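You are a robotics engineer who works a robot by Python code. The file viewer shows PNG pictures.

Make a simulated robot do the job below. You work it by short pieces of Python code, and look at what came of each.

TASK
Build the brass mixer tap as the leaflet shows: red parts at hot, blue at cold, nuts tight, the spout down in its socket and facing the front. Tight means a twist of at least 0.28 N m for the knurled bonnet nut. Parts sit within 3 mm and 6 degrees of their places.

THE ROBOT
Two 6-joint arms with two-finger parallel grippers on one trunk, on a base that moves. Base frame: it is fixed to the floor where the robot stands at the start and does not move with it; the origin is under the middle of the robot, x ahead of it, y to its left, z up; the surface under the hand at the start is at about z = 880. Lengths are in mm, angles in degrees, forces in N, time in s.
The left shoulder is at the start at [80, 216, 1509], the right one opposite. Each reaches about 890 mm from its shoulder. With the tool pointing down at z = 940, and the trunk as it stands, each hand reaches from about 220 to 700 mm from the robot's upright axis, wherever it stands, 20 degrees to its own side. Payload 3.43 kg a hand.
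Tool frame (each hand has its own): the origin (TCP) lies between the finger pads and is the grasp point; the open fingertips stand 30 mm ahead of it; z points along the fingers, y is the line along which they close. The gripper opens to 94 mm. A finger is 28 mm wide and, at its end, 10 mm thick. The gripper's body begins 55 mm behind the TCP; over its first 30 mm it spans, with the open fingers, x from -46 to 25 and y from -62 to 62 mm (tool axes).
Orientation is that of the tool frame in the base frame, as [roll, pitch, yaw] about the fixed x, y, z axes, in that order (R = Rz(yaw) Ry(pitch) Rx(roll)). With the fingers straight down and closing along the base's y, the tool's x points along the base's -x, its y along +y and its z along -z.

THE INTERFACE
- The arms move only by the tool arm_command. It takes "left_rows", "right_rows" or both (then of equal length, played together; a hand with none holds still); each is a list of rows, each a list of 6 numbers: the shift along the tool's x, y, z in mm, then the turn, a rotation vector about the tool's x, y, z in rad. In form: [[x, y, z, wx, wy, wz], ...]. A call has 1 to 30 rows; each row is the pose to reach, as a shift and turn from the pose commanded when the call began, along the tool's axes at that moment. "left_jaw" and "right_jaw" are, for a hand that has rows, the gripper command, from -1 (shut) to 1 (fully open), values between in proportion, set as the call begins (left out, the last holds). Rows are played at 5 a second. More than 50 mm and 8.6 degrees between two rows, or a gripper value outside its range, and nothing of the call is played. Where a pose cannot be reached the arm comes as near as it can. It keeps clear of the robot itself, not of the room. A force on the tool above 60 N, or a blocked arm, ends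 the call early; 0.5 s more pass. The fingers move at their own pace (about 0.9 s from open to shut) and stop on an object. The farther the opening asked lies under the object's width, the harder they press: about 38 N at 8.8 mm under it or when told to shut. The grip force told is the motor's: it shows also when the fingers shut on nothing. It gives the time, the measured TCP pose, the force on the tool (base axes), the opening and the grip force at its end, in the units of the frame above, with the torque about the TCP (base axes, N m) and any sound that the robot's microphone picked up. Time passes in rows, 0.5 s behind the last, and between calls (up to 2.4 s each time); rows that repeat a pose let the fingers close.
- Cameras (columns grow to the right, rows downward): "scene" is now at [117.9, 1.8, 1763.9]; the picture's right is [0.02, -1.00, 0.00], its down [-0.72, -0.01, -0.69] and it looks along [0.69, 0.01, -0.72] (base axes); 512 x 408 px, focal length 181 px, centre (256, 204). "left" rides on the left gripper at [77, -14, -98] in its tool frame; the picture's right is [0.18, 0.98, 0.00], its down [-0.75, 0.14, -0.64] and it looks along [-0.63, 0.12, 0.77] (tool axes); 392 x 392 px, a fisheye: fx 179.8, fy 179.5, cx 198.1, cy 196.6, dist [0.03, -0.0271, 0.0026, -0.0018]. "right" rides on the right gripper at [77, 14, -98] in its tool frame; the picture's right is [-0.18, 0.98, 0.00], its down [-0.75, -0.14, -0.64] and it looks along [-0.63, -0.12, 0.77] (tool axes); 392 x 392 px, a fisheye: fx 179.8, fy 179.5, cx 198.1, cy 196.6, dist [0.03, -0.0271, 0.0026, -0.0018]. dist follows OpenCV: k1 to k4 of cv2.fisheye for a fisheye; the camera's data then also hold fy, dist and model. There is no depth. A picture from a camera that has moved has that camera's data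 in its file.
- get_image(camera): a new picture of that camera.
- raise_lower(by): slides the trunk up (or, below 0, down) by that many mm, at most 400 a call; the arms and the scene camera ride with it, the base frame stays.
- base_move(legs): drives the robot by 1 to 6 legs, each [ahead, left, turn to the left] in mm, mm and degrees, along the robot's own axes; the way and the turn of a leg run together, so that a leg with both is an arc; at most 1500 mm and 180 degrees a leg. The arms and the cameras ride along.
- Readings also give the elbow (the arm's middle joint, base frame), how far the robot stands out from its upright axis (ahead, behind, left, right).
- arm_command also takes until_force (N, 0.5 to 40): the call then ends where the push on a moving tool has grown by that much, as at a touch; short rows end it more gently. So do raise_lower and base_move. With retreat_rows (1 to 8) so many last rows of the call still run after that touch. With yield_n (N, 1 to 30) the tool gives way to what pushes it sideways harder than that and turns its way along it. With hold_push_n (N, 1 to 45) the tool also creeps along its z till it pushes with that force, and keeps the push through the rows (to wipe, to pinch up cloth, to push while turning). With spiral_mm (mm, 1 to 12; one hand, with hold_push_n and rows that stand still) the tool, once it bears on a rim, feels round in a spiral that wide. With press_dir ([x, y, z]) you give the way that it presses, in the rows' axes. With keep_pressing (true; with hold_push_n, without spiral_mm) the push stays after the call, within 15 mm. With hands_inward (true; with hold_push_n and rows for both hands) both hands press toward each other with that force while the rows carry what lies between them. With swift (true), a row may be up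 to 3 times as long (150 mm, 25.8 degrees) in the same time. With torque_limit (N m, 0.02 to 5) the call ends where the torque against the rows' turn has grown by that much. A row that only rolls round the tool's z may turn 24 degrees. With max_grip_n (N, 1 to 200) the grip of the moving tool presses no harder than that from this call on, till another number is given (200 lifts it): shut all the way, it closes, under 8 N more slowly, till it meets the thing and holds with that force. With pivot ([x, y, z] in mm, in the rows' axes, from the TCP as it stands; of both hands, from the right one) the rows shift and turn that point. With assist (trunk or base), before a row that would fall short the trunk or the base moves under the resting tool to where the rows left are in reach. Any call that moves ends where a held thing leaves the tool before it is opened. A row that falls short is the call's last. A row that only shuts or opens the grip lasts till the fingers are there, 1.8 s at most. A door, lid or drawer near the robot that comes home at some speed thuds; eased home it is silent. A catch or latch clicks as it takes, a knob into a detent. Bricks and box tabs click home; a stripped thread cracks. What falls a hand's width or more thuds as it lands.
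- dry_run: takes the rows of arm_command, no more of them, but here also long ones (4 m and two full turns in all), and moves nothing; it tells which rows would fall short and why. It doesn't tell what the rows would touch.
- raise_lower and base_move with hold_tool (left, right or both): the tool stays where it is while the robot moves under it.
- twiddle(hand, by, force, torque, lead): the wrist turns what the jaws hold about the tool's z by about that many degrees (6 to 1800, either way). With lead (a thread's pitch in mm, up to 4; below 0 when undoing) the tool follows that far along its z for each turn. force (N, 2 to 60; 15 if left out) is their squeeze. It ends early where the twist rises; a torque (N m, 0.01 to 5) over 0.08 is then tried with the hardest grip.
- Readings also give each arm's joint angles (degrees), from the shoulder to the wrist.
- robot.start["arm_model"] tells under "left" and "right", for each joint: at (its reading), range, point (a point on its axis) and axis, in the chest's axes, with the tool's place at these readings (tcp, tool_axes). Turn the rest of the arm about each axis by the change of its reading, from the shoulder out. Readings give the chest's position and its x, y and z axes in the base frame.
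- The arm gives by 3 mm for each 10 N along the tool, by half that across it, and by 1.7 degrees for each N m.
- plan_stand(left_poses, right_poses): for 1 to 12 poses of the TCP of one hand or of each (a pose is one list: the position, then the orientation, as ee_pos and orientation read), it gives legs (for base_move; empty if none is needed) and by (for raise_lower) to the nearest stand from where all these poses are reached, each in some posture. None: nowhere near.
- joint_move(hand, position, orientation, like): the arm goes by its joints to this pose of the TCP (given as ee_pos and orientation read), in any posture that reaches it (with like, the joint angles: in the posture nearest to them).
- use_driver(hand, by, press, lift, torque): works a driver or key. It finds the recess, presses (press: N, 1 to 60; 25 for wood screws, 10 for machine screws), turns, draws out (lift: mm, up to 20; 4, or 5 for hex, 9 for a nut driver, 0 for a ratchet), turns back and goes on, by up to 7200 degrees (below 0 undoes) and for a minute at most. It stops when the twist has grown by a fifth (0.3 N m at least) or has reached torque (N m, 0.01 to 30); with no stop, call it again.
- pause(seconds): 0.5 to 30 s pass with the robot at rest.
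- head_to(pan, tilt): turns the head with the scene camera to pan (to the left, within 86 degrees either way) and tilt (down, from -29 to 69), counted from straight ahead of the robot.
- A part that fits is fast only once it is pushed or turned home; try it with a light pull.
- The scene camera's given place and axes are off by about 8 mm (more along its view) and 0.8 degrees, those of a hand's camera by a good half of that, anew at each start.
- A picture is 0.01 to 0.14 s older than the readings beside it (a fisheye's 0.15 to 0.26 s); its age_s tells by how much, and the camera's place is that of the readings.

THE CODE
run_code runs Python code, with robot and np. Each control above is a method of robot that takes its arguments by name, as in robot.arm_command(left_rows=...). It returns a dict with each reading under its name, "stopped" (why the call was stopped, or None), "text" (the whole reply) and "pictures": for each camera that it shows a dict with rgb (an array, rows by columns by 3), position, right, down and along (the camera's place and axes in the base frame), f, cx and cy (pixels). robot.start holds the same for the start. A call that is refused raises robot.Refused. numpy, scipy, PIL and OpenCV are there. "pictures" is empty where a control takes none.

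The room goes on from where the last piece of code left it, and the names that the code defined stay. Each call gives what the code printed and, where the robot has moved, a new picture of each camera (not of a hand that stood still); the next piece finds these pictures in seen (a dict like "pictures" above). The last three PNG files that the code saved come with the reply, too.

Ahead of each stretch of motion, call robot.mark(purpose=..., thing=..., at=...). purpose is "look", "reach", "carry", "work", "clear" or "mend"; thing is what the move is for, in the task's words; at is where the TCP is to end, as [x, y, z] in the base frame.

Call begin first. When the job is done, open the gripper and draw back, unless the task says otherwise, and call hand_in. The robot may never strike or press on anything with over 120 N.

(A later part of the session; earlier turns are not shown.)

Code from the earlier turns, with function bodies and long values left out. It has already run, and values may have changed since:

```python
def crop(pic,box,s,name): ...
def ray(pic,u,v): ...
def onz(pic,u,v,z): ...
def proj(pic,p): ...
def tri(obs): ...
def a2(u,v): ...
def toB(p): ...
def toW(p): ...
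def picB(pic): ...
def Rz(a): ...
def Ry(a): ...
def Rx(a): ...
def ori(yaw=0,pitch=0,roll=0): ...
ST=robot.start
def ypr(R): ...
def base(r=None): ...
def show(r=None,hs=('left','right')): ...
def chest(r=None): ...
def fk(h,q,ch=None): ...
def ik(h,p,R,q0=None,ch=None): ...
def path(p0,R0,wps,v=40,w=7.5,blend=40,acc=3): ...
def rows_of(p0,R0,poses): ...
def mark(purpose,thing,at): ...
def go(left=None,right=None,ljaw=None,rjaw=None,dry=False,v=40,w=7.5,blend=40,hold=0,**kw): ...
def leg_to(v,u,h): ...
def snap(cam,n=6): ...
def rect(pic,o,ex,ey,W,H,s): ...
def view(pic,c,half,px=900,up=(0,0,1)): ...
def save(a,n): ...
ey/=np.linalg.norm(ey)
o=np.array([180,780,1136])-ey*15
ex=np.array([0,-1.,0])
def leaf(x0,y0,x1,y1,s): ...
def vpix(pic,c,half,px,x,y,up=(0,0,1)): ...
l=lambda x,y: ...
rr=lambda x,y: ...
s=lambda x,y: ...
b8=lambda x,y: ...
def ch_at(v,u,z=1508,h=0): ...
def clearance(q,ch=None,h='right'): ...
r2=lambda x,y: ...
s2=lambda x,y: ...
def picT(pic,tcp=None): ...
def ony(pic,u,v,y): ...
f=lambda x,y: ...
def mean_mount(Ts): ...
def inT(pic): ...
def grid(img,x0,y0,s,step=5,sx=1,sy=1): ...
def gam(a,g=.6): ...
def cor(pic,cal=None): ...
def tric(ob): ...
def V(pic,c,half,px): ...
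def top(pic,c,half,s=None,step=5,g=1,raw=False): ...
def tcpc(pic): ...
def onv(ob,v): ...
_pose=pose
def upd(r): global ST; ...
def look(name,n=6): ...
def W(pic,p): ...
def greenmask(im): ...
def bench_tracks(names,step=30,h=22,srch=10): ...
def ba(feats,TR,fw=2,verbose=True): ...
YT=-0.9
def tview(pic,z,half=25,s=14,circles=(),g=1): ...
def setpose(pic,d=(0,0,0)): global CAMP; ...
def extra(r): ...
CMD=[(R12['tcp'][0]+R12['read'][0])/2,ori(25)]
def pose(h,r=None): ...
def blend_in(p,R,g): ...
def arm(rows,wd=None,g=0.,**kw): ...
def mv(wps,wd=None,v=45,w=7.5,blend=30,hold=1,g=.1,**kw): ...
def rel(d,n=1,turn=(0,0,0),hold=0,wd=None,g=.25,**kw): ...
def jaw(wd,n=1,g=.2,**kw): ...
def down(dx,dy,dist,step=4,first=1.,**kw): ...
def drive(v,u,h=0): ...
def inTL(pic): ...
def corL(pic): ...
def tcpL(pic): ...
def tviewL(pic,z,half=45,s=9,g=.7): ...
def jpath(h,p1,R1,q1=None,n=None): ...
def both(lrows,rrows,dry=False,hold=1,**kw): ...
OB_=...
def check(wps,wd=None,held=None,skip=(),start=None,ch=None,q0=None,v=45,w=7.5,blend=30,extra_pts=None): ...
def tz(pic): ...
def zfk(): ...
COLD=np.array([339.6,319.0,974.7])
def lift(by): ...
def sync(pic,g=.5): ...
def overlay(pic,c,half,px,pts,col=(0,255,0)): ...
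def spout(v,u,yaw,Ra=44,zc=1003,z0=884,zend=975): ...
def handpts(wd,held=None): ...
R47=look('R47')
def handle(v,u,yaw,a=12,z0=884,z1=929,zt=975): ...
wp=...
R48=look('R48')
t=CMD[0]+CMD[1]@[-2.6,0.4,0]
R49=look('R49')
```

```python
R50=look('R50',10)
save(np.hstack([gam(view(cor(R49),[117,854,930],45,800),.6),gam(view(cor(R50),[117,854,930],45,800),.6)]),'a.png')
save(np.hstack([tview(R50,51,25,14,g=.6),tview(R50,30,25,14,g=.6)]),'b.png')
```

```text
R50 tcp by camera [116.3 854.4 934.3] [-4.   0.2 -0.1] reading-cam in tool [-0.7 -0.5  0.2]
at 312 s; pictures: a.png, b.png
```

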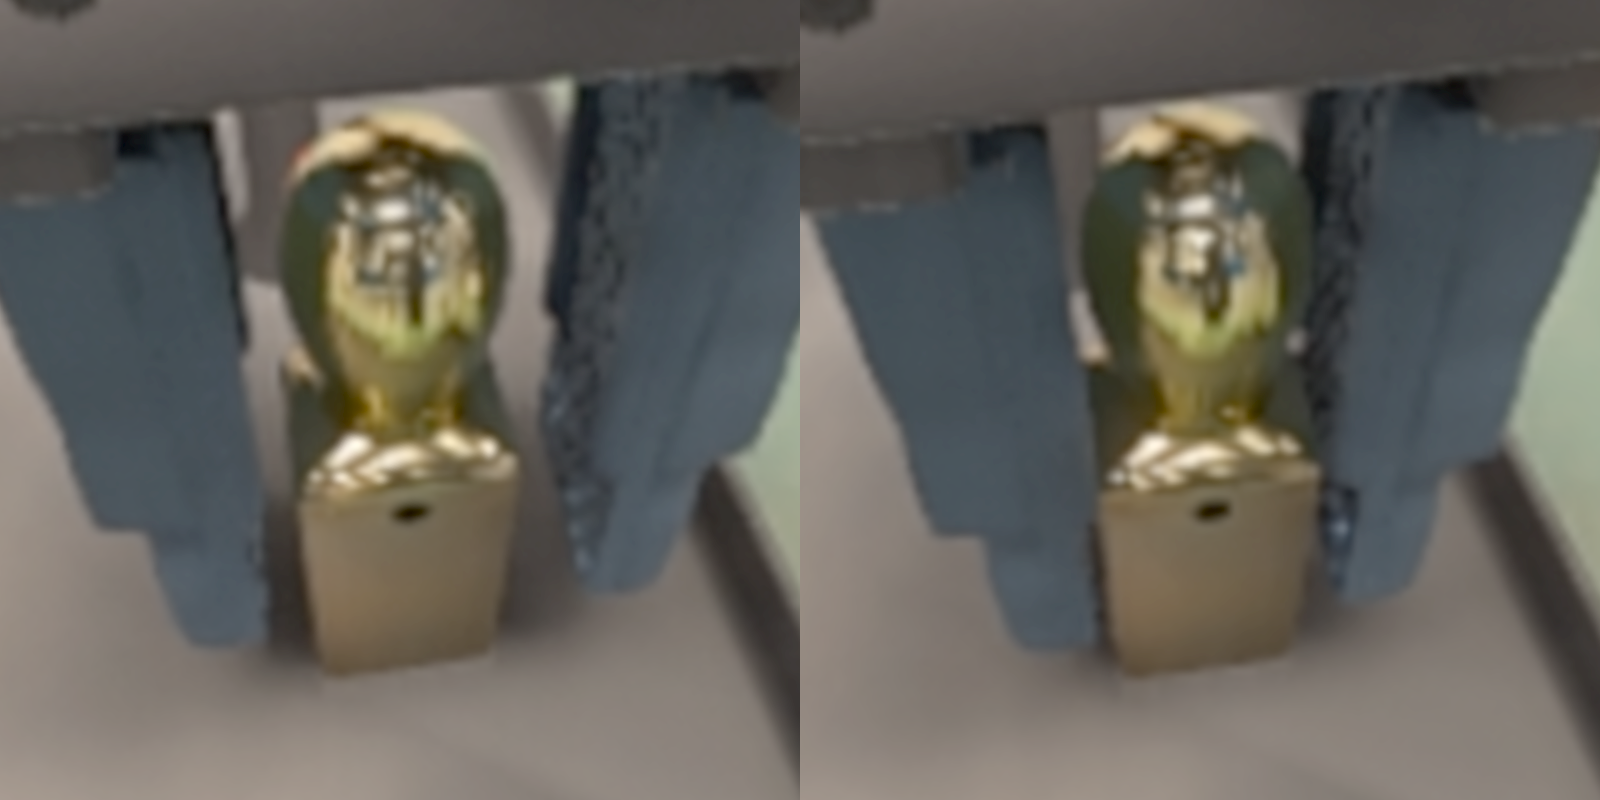

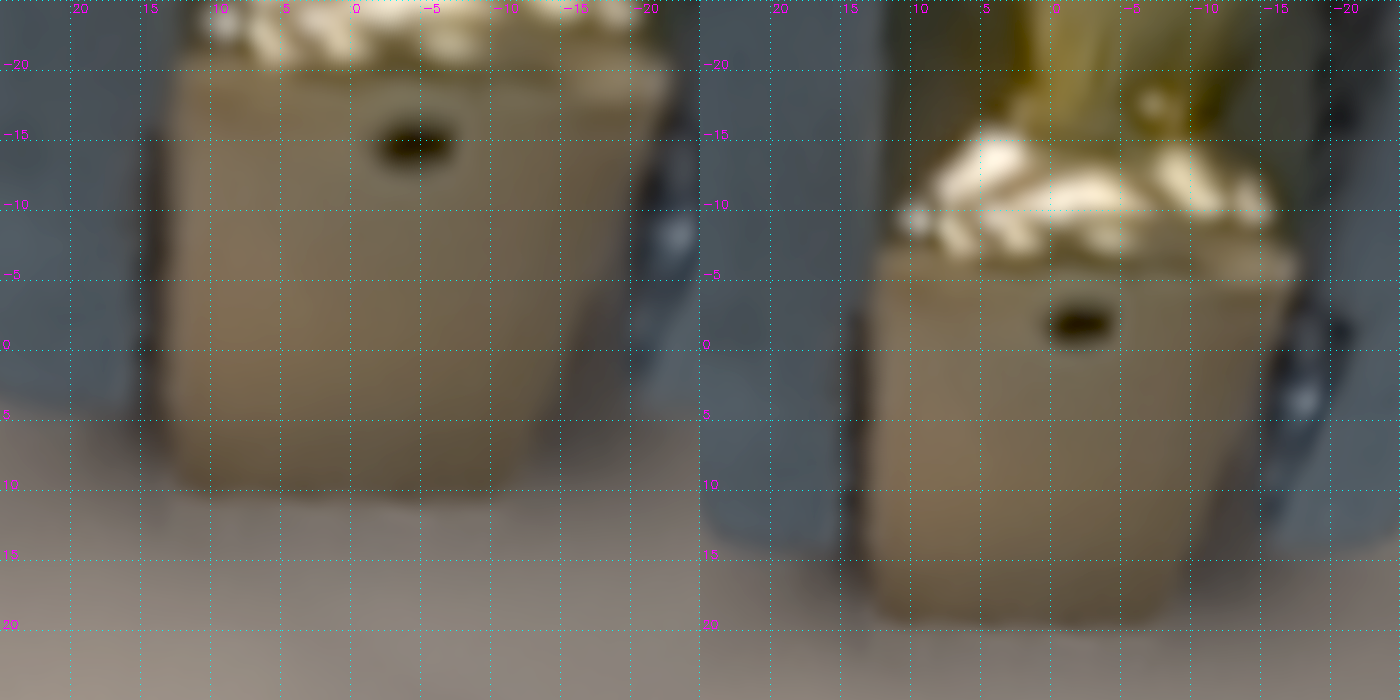

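```python
del OB_['hR']; sync(R50,.4)
mark('carry','first handle to the cold stem',[339.6,319,1045])
mv([([CMD[0][0],CMD[0][1],965],CMD[1])],v=25,hold=2)
R51=look('R51')
save(np.hstack([tview(R50,51,25,14,g=.6),tview(R51,51,25,14,g=.6)]),'a.png')
wp=[([115,856,1005],ori(-4)),([125,925,1060],ori(-3,8)),([352,935,1100],ori(0,3)),([355,650,1105],ori(YT,3)),([COLD[0],COLD[1]+30,1098],ori(YT)),([COLD[0],COLD[1],1073],ori(YT))]
check(wp,held=(17,52),blend=45); go(right=wp,dry=True,v=45,blend=45)
```

```text
t 312.8 stopped None base [-273.2  810.1    0.3] chest z 1489.1
right [117.6 854.2 962.2] [-4.   0.1  0. ] F [-0.2 -0.4 -1.7] T [-0.01, -0.01, 0.0] w 28.5 37.9 q [-39.7, 8.1, 0.0, 94.8, 0.0, -102.7, 43.7]
   >> left_mean force: [0.16, 0.05, 0.03]
   >> right_mean force: [-0.2, 0.08, -2.06]
   cmd [117.1 854.6 964.7] [-4.  0.  0.] read-cmd [ 0.5 -0.5 -2.5]
R51 tcp by camera [118.3 853.8 965.3] [-4.1  0.1  0.1] reading-cam in tool [0.7 0.3 3.1]
rows 25 forearm clearance 44.6 ik err 0.0 wrist -112.0 elbow 52.0 roll -26.0 47.0 {'hotstem': 33, 'cold': 36, 'hL': 40, 'coldstem': 6, 'sp0': 37, 'sp1': 36, 'sp2': 35, 'sp3': 33, 'sp4': 32, 'sp5': 31, 'sp6': 30, 'sp7': 29, 'sp8': 19, 'coldring': 27, 'easel': 32}
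25 every row is in reach
at 313 s; pictures: scene, right, a.png
```

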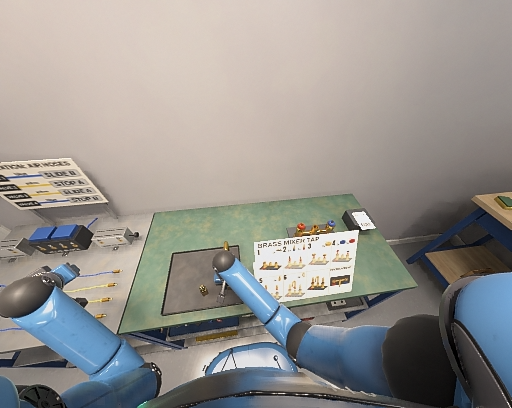

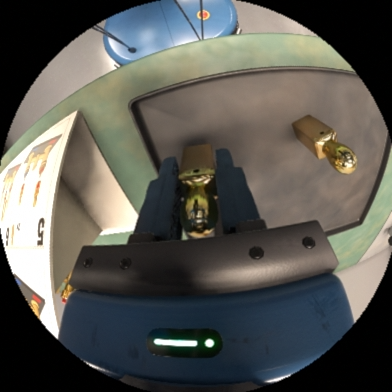

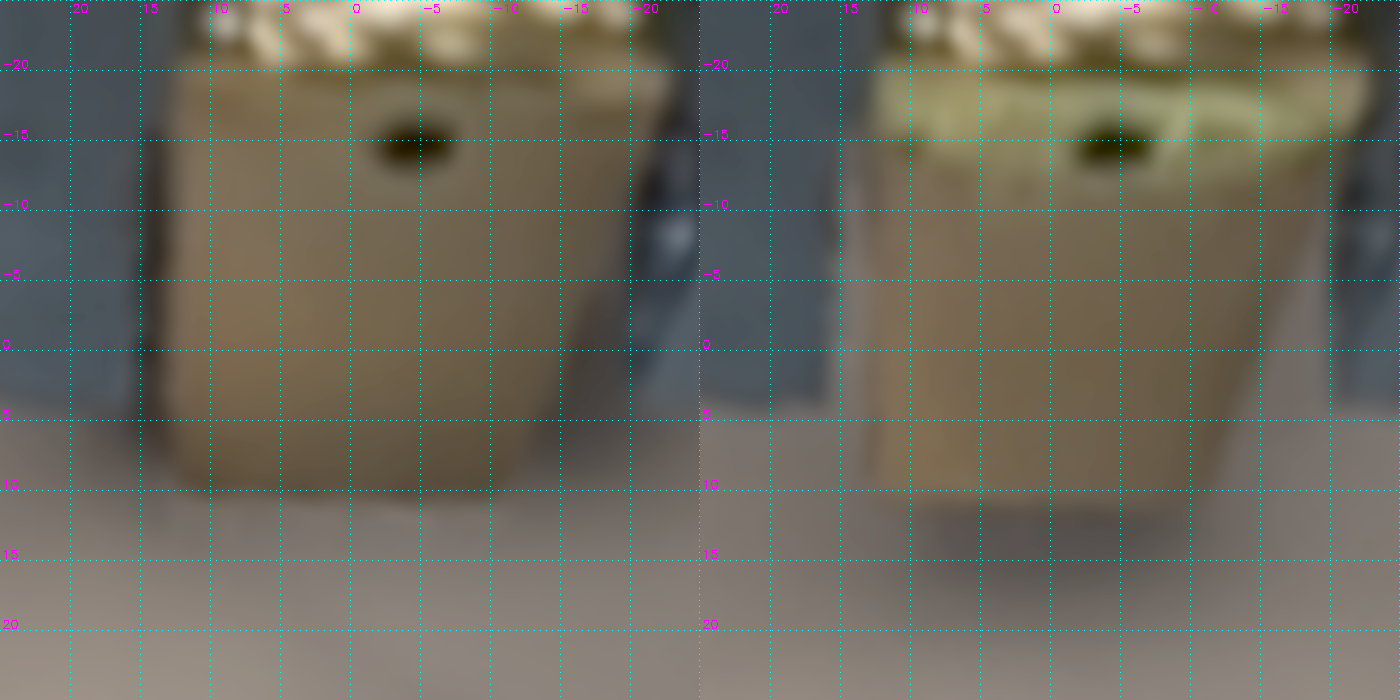

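```python
wp[-1]=([COLD[0]-.5,COLD[1]-.3,1073],ori(YT+.8))
mv(wp,blend=45,hold=3)
R52=look('R52')
save(np.hstack([tview(R52,tz(R52)-984,35,10,circles=[(0,0,22),(0,0,16)]),tview(R52,51,25,14,g=.7)]),'a.png')
```

```text
t 319.2 stopped None base [-273.2  810.1    0.3] chest z 1488.3
right [ 337.3  317.5 1072.8] [-0.3 -0.2 -0.2] F [ 0.   0.6 -3.2] T [-0.01, -0.0, -0.02] w 28.5 37.9 q [27.6, 44.5, 0.0, 56.0, -0.3, -100.6, -27.3]
   >> left_mean force: [-0.2, -0.02, 0.09]
   >> right_mean force: [0.12, -0.1, -2.69]
   cmd [ 338.9  318.6 1073. ] [-0.1 -0.  -0. ] read-cmd [-1.7 -1.1 -0.2]
R52 tcp by camera [ 335.7  317.4 1073.2] [-0.4 -0.2 -0.2] reading-cam in tool [-1.6  0.1  0.4]
at 319 s; pictures: scene, right, a.png
```

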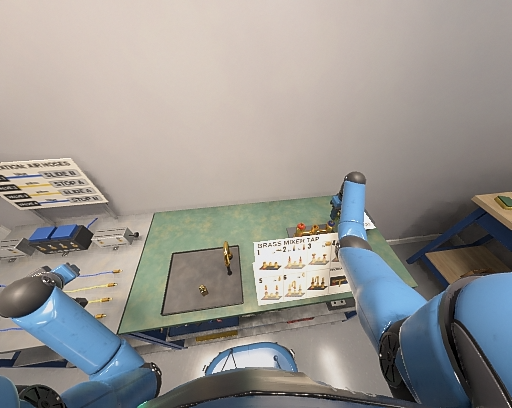

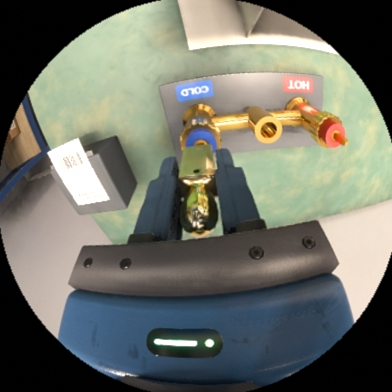

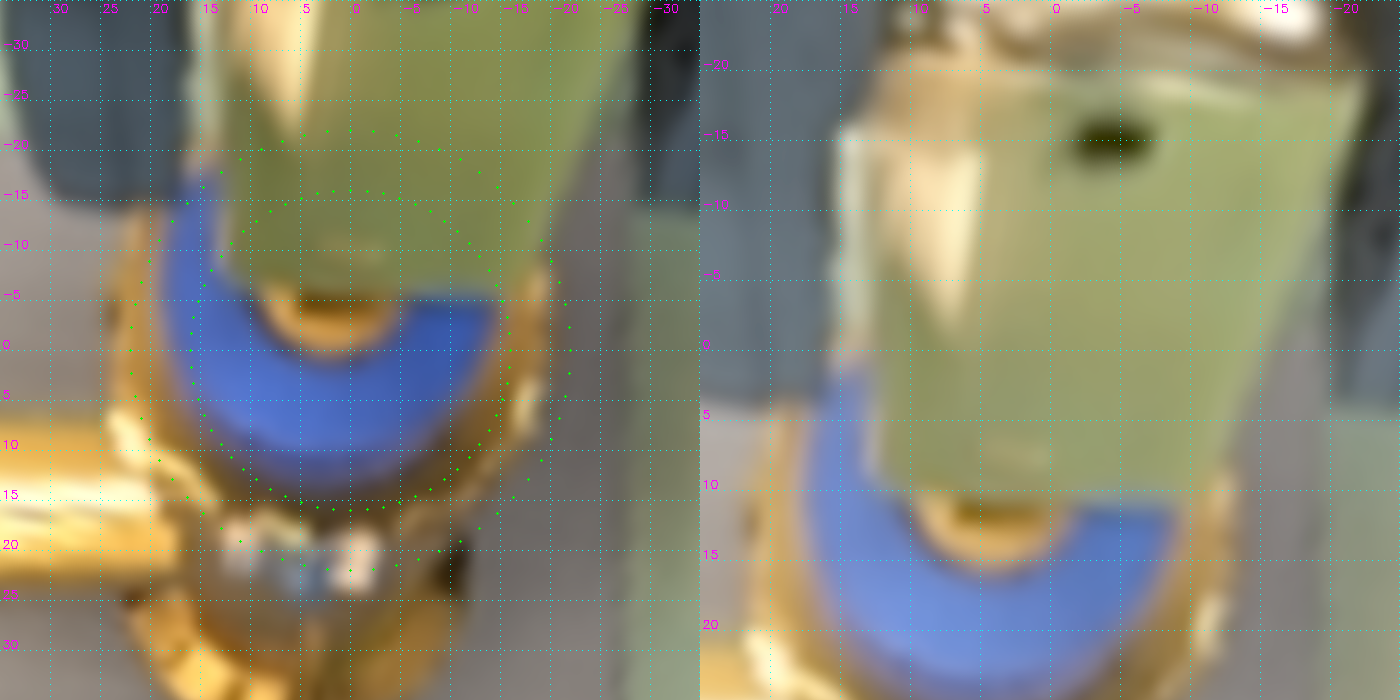

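```python
rel([-0.4,1.7,4],n=1,turn=(0,0,-2.2),hold=2,g=.3)
R53=look('R53')
save(np.hstack([tview(R53,tz(R53)-994,25,14,circles=[(0,0,7.2),(0,0,16)]),tview(R53,51,25,14,g=.9)]),'a.png')
```

```text
t 319.9 stopped None base [-273.2  810.1    0.3] chest z 1488.3
right [ 338.4  318.5 1068.8] [ 2.1 -0.2 -0.2] F [-0.2 -0.2 -2.2] T [-0.01, -0.04, 0.01] w 28.5 38.2 q [27.3, 44.6, 0.0, 55.3, -0.3, -100.0, -29.4]
   >> left_mean force: [-0.24, -0.05, -0.26]
   >> right_mean force: [0.22, -0.24, -2.6]
   cmd [ 339.   319.7 1069. ] [ 2.1 -0.1 -0.1] read-cmd [-0.7 -1.2 -0.2]
R53 tcp by camera [ 337.6  318.2 1068.6] [ 2.1 -0.3 -0.2] reading-cam in tool [-0.8  0.3 -0.2]
at 320 s; pictures: scene, right, a.png
```

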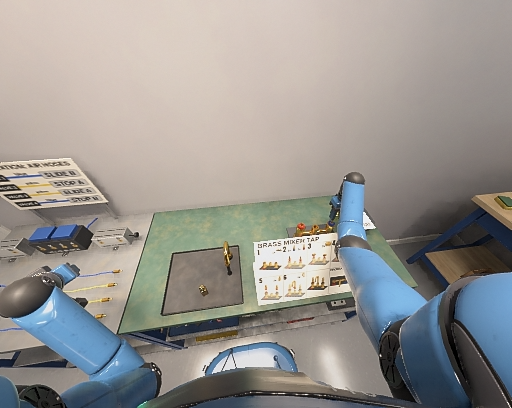

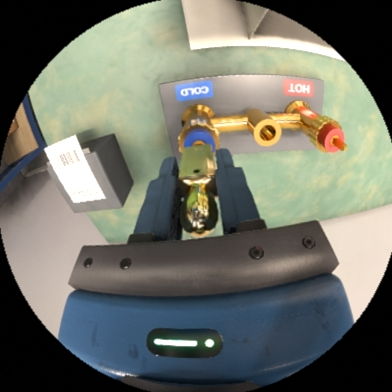

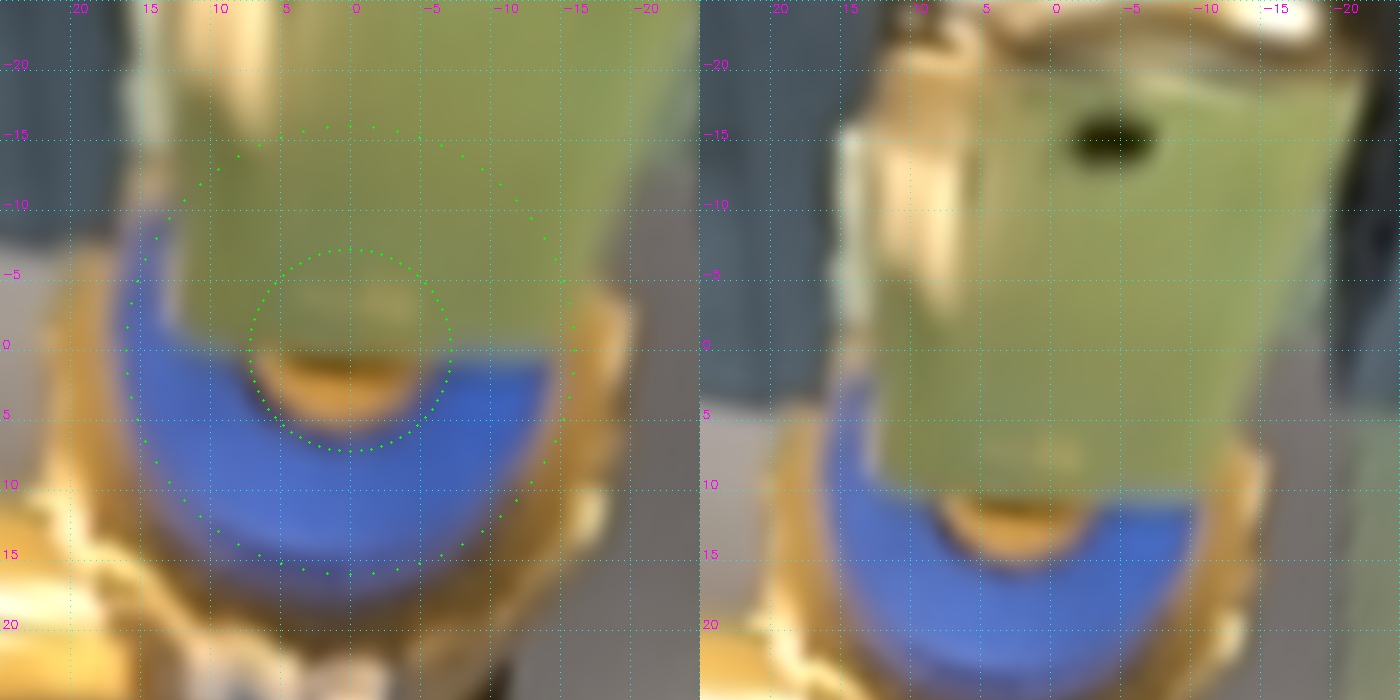

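```python
down(-0.2,0.5,30,step=3,until_force=6)
R54=look('R54')
save(np.hstack([tview(R54,tz(R54)-994,25,14,circles=[(0,0,7.2),(0,0,16)]),view(cor(R54),COLD+[0,0,30],45,700)]),'a.png')
```

```text
t 322.7 stopped stopped in row 11 (right hand): the force on the tool changed by as much as was asked; the commanded pose now lies on the row's line, as far along as the tool got base [-273.2  810.1    0.3] chest z 1488.2
right [ 340.   318.7 1045. ] [ 1.9 -0.1 -0.1] F [ 0.1 -2.4 -1.7] T [-0.06, -0.02, 0.01] w 28.6 37.8 q [27.3, 44.6, 0.0, 51.2, -0.2, -95.8, -29.2]
   >> stopped in row 11 (right hand): the force on the tool changed by as much as was asked; the commanded pose now lies on the row's line, as far along as the tool got
   cmd [ 340.   318.7 1045. ] [ 1.9 -0.1 -0.1] read-cmd [0. 0. 0.]
R54 tcp by camera [ 338.   319.4 1045.2] [ 1.9 -0.1 -0.1] reading-cam in tool [-1.9 -0.8  0.2]
at 323 s; pictures: scene, right, a.png
```

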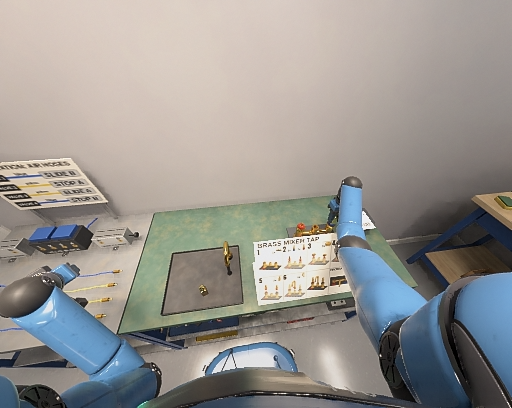

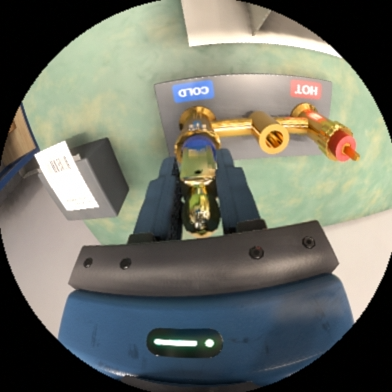

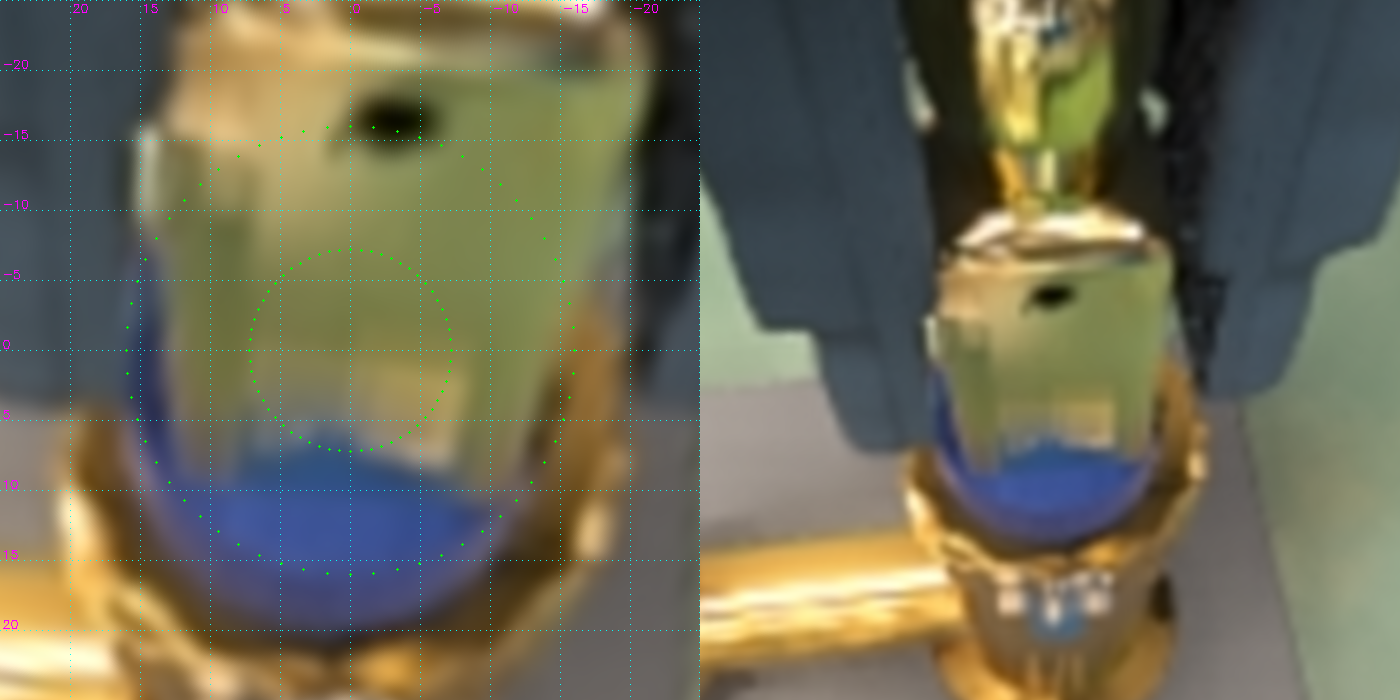

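```python
mark('work','press the cold handle home',[339.5,319,1044])
print(zfk())
r=arm([[0,0,0,0,0,0]]*6,hold_push_n=20); print(zfk())
r=down(0,0,-3,step=-1,first=-1,until_force=5); print(zfk())
R55=look('R55')
save(np.hstack([tview(R55,51,25,14,circles=[(0,0,7.2),(0,0,16)]),view(cor(R55),COLD+[0,0,30],45,700)]),'a.png')
```

```text
[ 339.3  319.3 1046.4]
t 324.1 stopped None base [-273.2  810.1    0.3] chest z 1488.0
right [ 339.7  318.8 1044.8] [ 2.1  0.6 -0.2] F [-3.  -4.6 17.6] T [0.08, -0.0, 0.04] w 28.6 38.0 q [27.3, 44.8, 0.0, 50.3, 0.0, -94.7, -29.2]
   >> left_mean force: [-0.14, -0.06, -0.19]
   >> right_mean force: [-4.62, -0.92, 13.01]
   cmd [ 339.7  318.8 1044.8] [ 2.1  0.6 -0.2] read-cmd [0. 0. 0.]
[ 340.5  320.  1045.6]
t 324.9 stopped None base [-273.3  810.2    0.3] chest z 1489.1
right [ 339.8  318.7 1044.8] [ 2.1  0.3 -0.2] F [-3.1 -1.8 11. ] T [0.11, -0.02, 0.01] w 28.6 37.8 q [27.4, 44.9, 0.0, 50.3, 0.1, -94.9, -29.3]
   cmd [ 339.7  318.8 1047.8] [ 2.1  0.6 -0.2] read-cmd [ 0.2 -0.1 -3. ]
[ 339.3  319.2 1047.3]
R55 tcp by camera [ 338.5  319.1 1046.4] [ 2.   0.4 -0.1] reading-cam in tool [-1.3 -0.5  1.6]
at 325 s; pictures: scene, a.png
```

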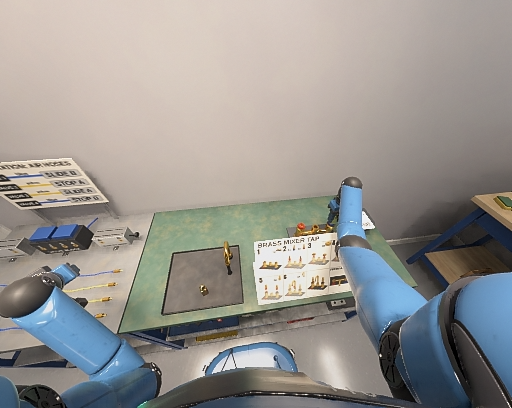

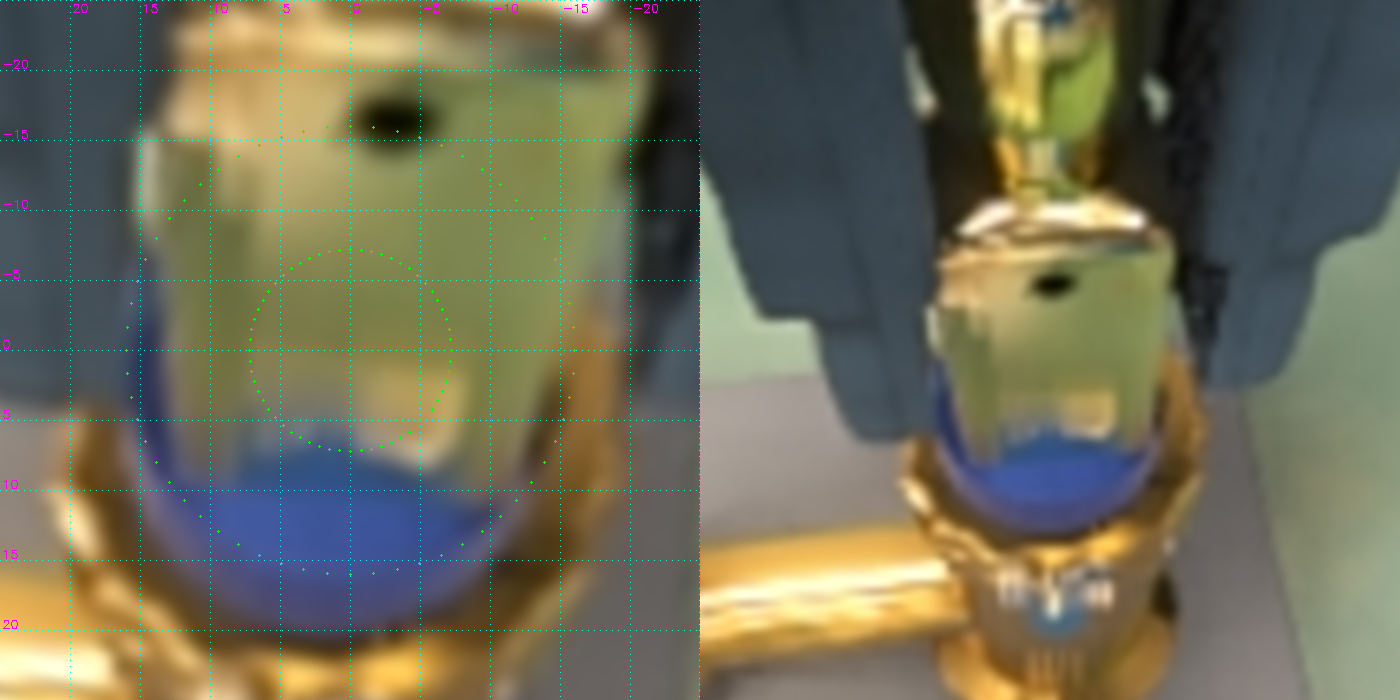

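```python
r=arm([[0,0,-z,0,0,0] for z in(2,4,5.5,7,7,7)],until_force=18); print(zfk())
R56=look('R56')
save(np.hstack([tview(R56,51,25,14,circles=[(0,0,7.2),(0,0,16)]),view(cor(R56),COLD+[0,0,30],45,700)]),'a.png')
```

```text
t 326.3 stopped None base [-273.2  810.1    0.3] chest z 1488.0
right [ 339.8  318.8 1045. ] [ 1.9  0.1 -0.2] F [ 1.4 -3.7  1.4] T [-0.15, -0.06, -0.01] w 28.6 38.3 q [27.2, 44.2, 0.0, 51.8, -0.2, -95.8, -29.1]
   >> left_mean force: [-0.09, -0.24, -0.32]
   >> right_mean force: [-3.07, -2.87, 0.02]
   cmd [ 339.6  318.8 1054.8] [ 2.1  0.6 -0.2] read-cmd [ 0.2 -0.  -9.8]
[ 339.   320.4 1045.3]
R56 tcp by camera [ 339.5  318.6 1046. ] [ 1.8  0.1 -0.3] reading-cam in tool [-0.3  0.2  1. ]
at 326 s; pictures: scene, a.png
```

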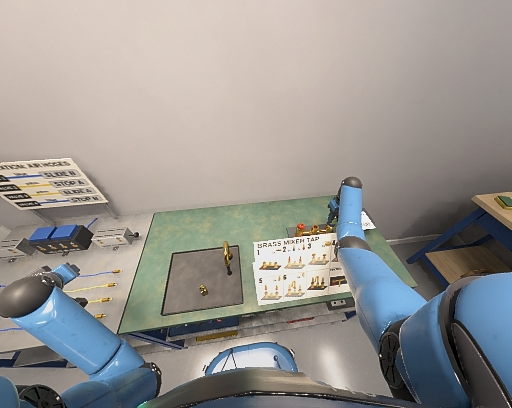

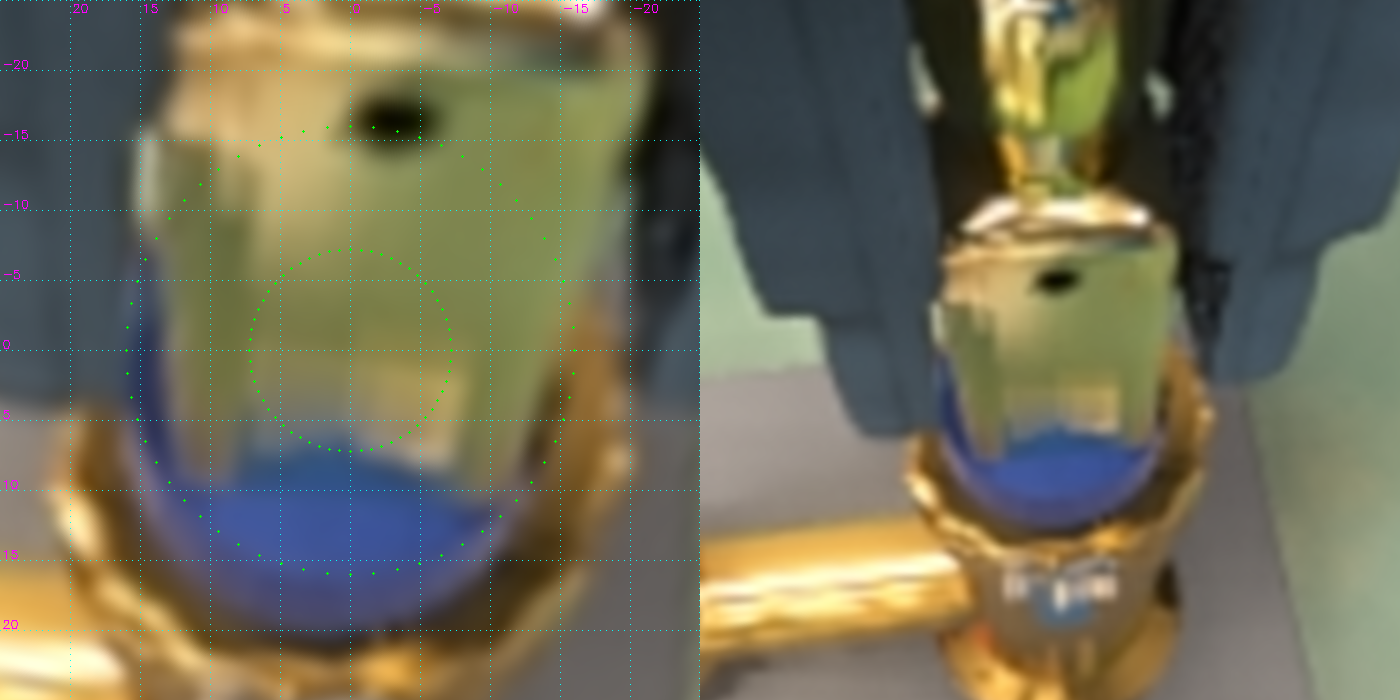

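```python
CMD[0][2]=1045.3
r=arm([[0,0,-z,0,0,0] for z in(1.5,3,4.5,4.5,4.5)],until_force=7); print(zfk())
R57=look('R57')
save(np.hstack([tview(R57,51,25,14,circles=[(0,0,7.2),(0,0,16)]),view(cor(R57),COLD+[0,0,30],45,700)]),'a.png')
```

```text
t 327.5 stopped None base [-273.3  810.2    0.3] chest z 1488.0
right [ 339.4  318.9 1046.9] [ 1.9 -0.1 -0.2] F [ 0.1 -4.2 -2.8] T [-0.13, 0.0, 0.02] w 28.6 38.0 q [27.2, 44.4, 0.0, 52.0, -0.3, -96.3, -29.1]
   >> left_mean force: [-0.23, -0.06, 0.16]
   >> right_mean force: [-3.26, -2.4, -3.72]
   cmd [ 339.5  318.8 1049.8] [ 2.1  0.6 -0.2] read-cmd [-0.1  0.1 -2.9]
[ 339.3  319.5 1048.3]
R57 tcp by camera [ 337.8  320.2 1048. ] [ 1.9 -0.1 -0.2] reading-cam in tool [-1.5 -1.3  1.1]
at 328 s; pictures: scene, a.png
```

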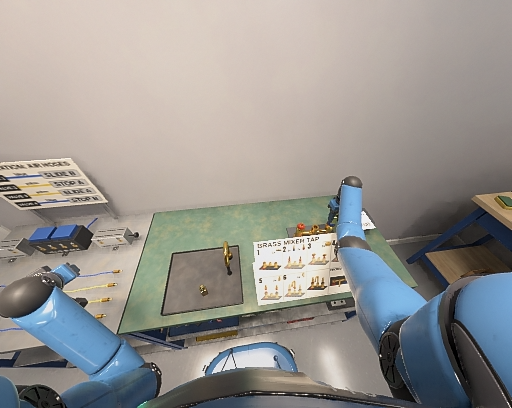

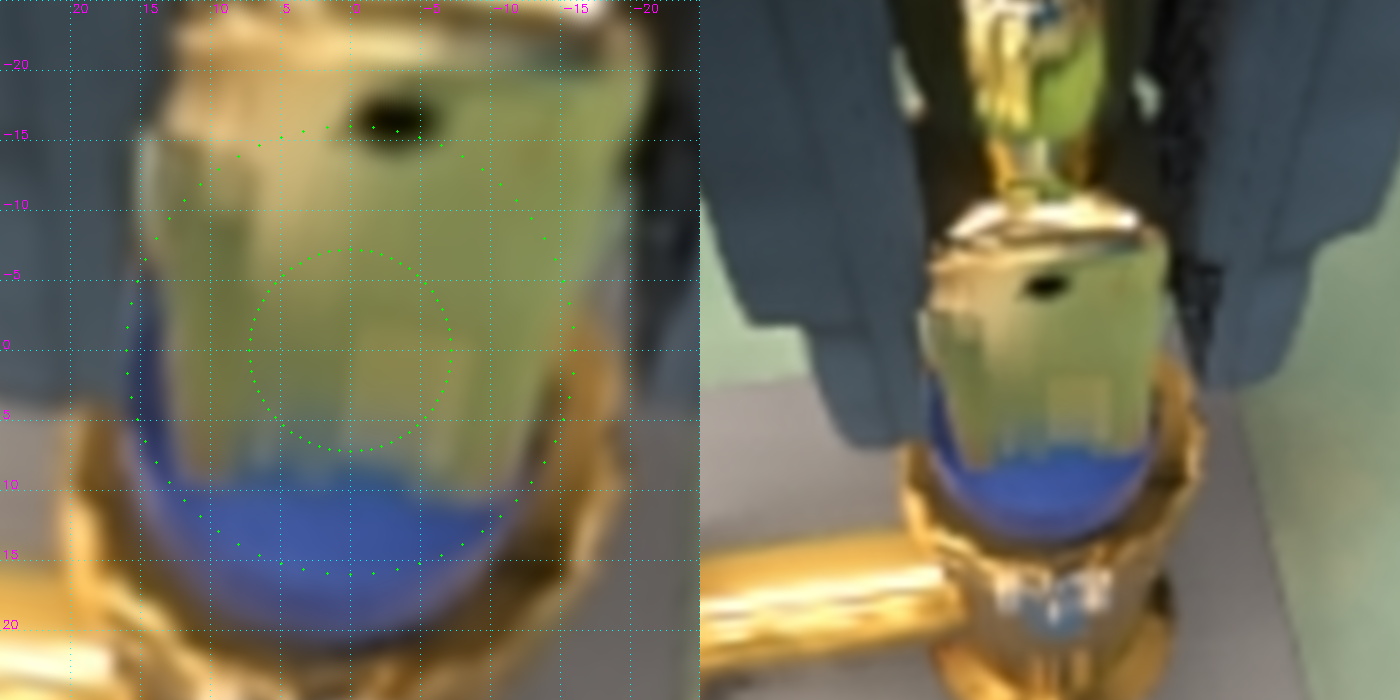

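```python
r=arm([[0.3,-0.4,-z,0,0,0] for z in(5,12,18,21)]); print(zfk())
r=down(0,0,30,step=4,first=3,until_force=6); print(zfk())
assert _pose('right')[0][2]<1048
r=arm([[0,0,0,0,0,0]]*7,hold_push_n=36); print(zfk())
R58=look('R58')
save(np.hstack([tview(R58,51,25,14,circles=[(0,0,7.2),(0,0,16)]),view(cor(R58),COLD+[0,0,30],45,700)]),'a.png')
```

```text
t 328.8 stopped None base [-273.2  810.3    0.3] chest z 1487.3
right [ 338.   322.  1069.6] [ 1.9 -0.1  0. ] F [-0.1 -0.4 -2.6] T [-0.01, 0.01, -0.03] w 28.6 37.6 q [27.2, 44.4, 0.0, 55.8, 0.0, -100.2, -29.1]
   cmd [ 339.   318.5 1070.8] [ 2.1  0.6 -0.2] read-cmd [-1.   3.5 -1.2]
[ 339.7  321.5 1069.1]
t 331.0 stopped stopped in row 8 (right hand): the force on the tool changed by as much as was asked; the commanded pose now lies on the row's line, as far along as the tool got base [-273.2  810.1    0.3] chest z 1489.1
right [ 339.5  319.5 1044.9] [ 1.9 -0.1 -0.1] F [-0.8 -2.5 -1.9] T [-0.09, 0.01, 0.01] w 28.6 38.1 q [27.3, 44.6, 0.0, 51.1, -0.1, -95.7, -29.2]
   >> stopped in row 8 (right hand): the force on the tool changed by as much as was asked; the commanded pose now lies on the row's line, as far along as the tool got
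   cmd [ 339.5  319.5 1044.9] [ 1.9 -0.1 -0.1] read-cmd [0. 0. 0.]
[ 339.9  317.8 1046.9]
t 332.5 stopped None base [-273.3  810.2    0.3] chest z 1488.1
right [ 338.9  318.7 1043.8] [ 2.   1.2 -0.5] F [-4.7 -2.3 32.7] T [0.12, -0.18, 0.06] w 28.6 37.9 q [27.5, 45.0, 0.0, 49.4, 0.3, -93.3, -29.4]
   >> left_mean force: [0.0, -0.14, -0.07]
   >> right_mean force: [-4.72, 0.96, 22.36]
   cmd [ 338.9  318.7 1043.8] [ 2.   1.2 -0.5] read-cmd [0. 0. 0.]
[ 339.9  318.9 1045. ]
R58 tcp by camera [ 339.4  318.9 1045. ] [ 1.9  1.3 -0.4] reading-cam in tool [ 0.6 -0.2  1.2]
at 333 s; pictures: scene, right, left, a.png
```

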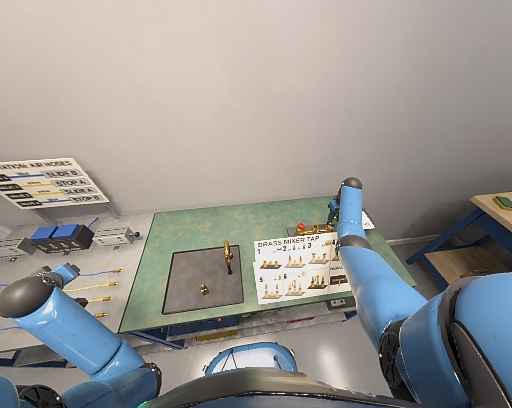

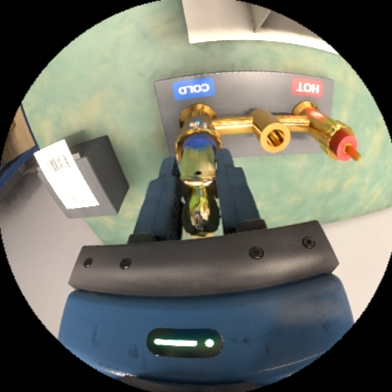

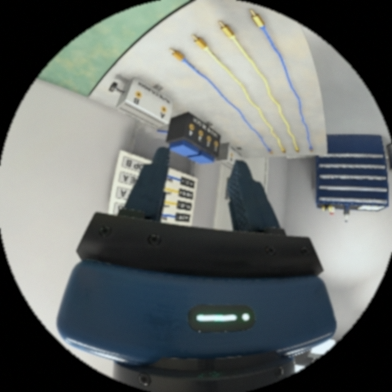

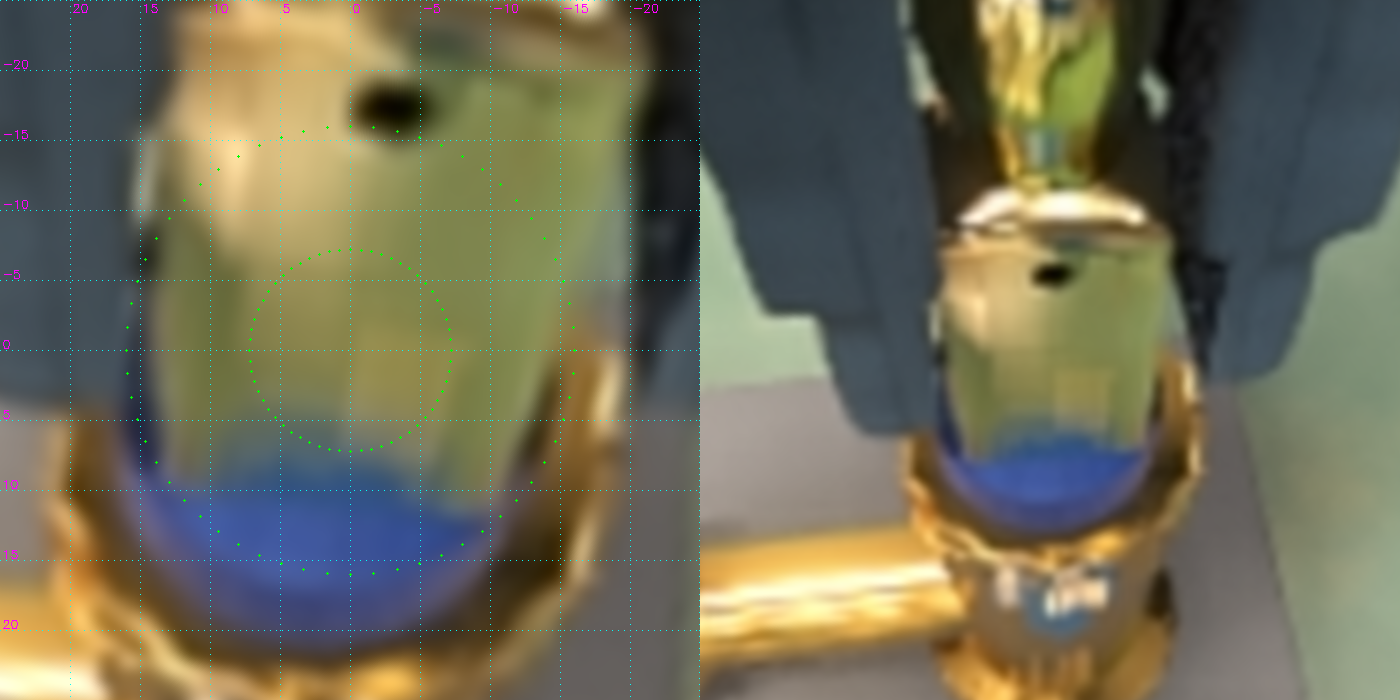

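```python
r=arm([[0,0,-z,0,0,0] for z in(5,11,16,18,18)]); print(zfk()); blend_in(*_pose('right'),1.)
R59=look('R59',10)
save(np.hstack([tview(R59,50,25,14,circles=[(0,0,7.2),(0,0,16)],g=.8),tview(R59,8,20,17.5,g=.6)]),'a.png')
save(np.hstack([tview(R49,8,20,17.5,g=.6),tview(R53,8,20,17.5,g=.6)]),'b.png')
```

```text
t 333.7 stopped None base [-273.2  810.     0.3] chest z 1488.2
right [ 339.3  318.7 1044.1] [ 1.8  0.4 -0.5] F [-0.6 -5.1  6.5] T [-0.09, -0.08, 0.03] w 28.6 37.4 q [27.3, 44.5, 0.0, 51.1, -0.1, -95.1, -29.1]
   cmd [ 338.5  318.8 1061.8] [ 2.   1.2 -0.5] read-cmd [  0.8  -0.1 -17.7]
[ 339.5  317.3 1045.5]
R59 tcp by camera [ 338.8  318.9 1045.6] [ 1.8  0.5 -0.3] reading-cam in tool [-0.5 -0.2  1.5]
at 334 s; pictures: scene, left, a.png, b.png
```

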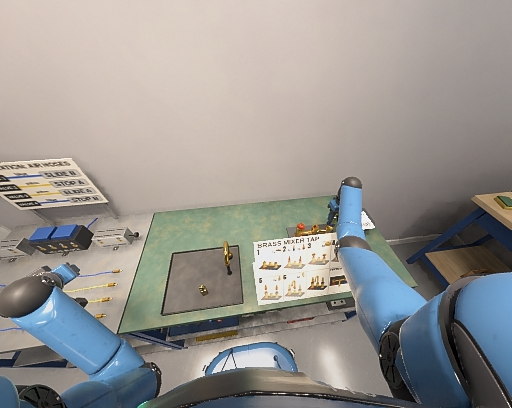

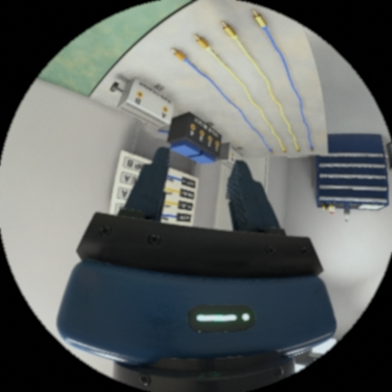

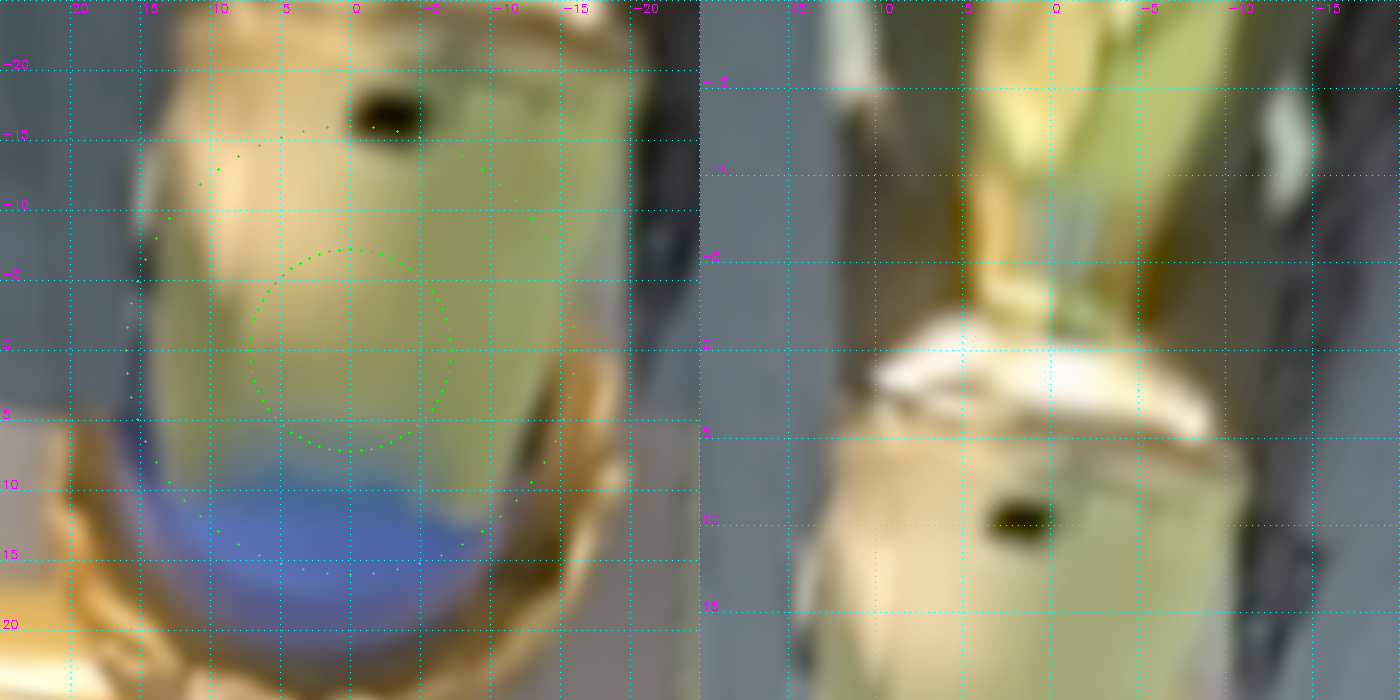

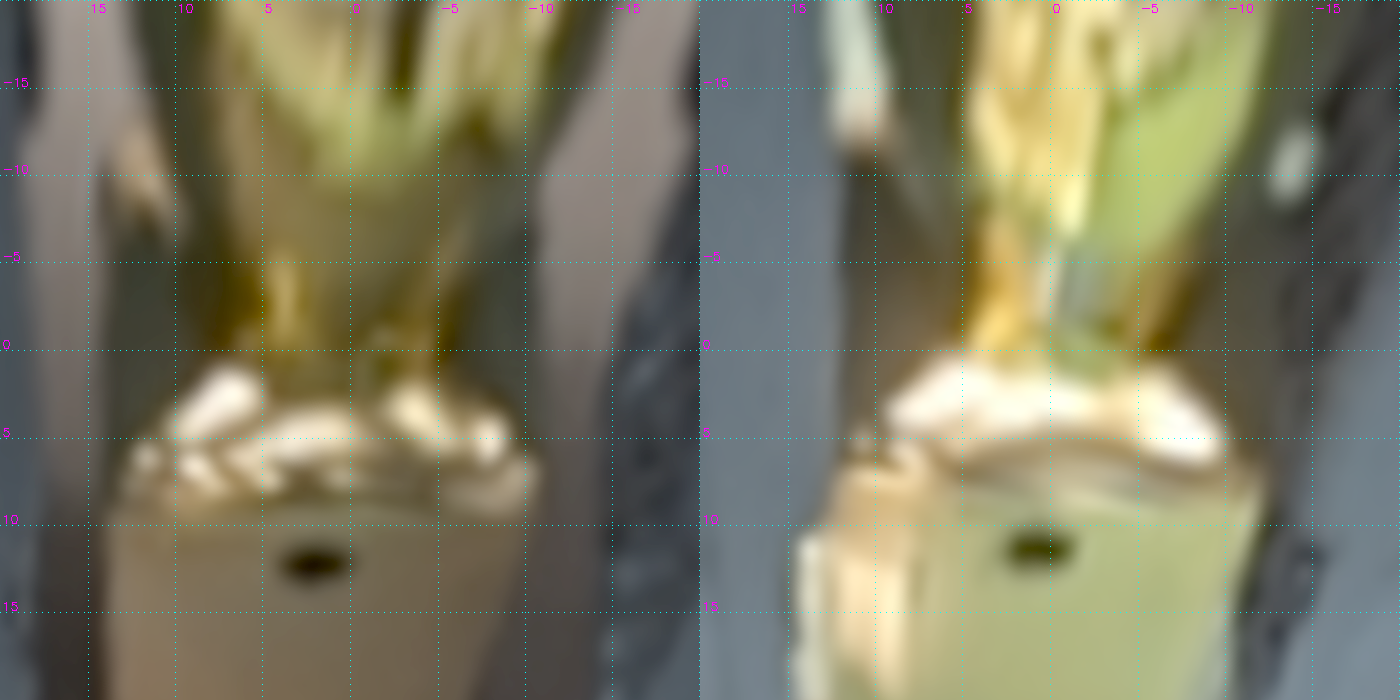

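```python
r=arm([[0,-0.8,-z,0,0,np.radians(a)] for z,a in((3,-2),(5.5,-4),(7.5,-5.5),(9,-5.5),(9,-5.5),(9,-5.5))],until_force=14); print(zfk()); blend_in(*_pose('right'),1.)
R60=look('R60',10)
save(np.hstack([tview(R60,50,25,14,circles=[(0,0,7.2),(0,0,16)],g=.8),tview(R60,8,20,17.5,g=.6)]),'a.png')
```

```text
t 335.1 stopped None base [-273.2  810.1    0.3] chest z 1487.3
right [ 338.9  319.5 1048.4] [ 7.5  0.1 -0.5] F [ 0.8 -2.9 -5.6] T [-0.18, -0.03, -0.07] w 28.6 38.3 q [27.2, 44.1, 0.0, 52.7, -0.5, -96.3, -34.6]
   >> left_mean force: [-0.24, -0.14, 0.17]
   >> right_mean force: [-2.48, -3.53, -5.1]
   cmd [ 339.3  318.  1053.1] [ 7.3  0.4 -0.5] read-cmd [-0.4  1.6 -4.7]
[ 340.   318.5 1048.1]
R60 tcp by camera [ 338.7  318.7 1049. ] [ 7.4  0.1 -0.5] reading-cam in tool [-0.3  0.8  0.6]
at 335 s; pictures: scene, right, a.png
```

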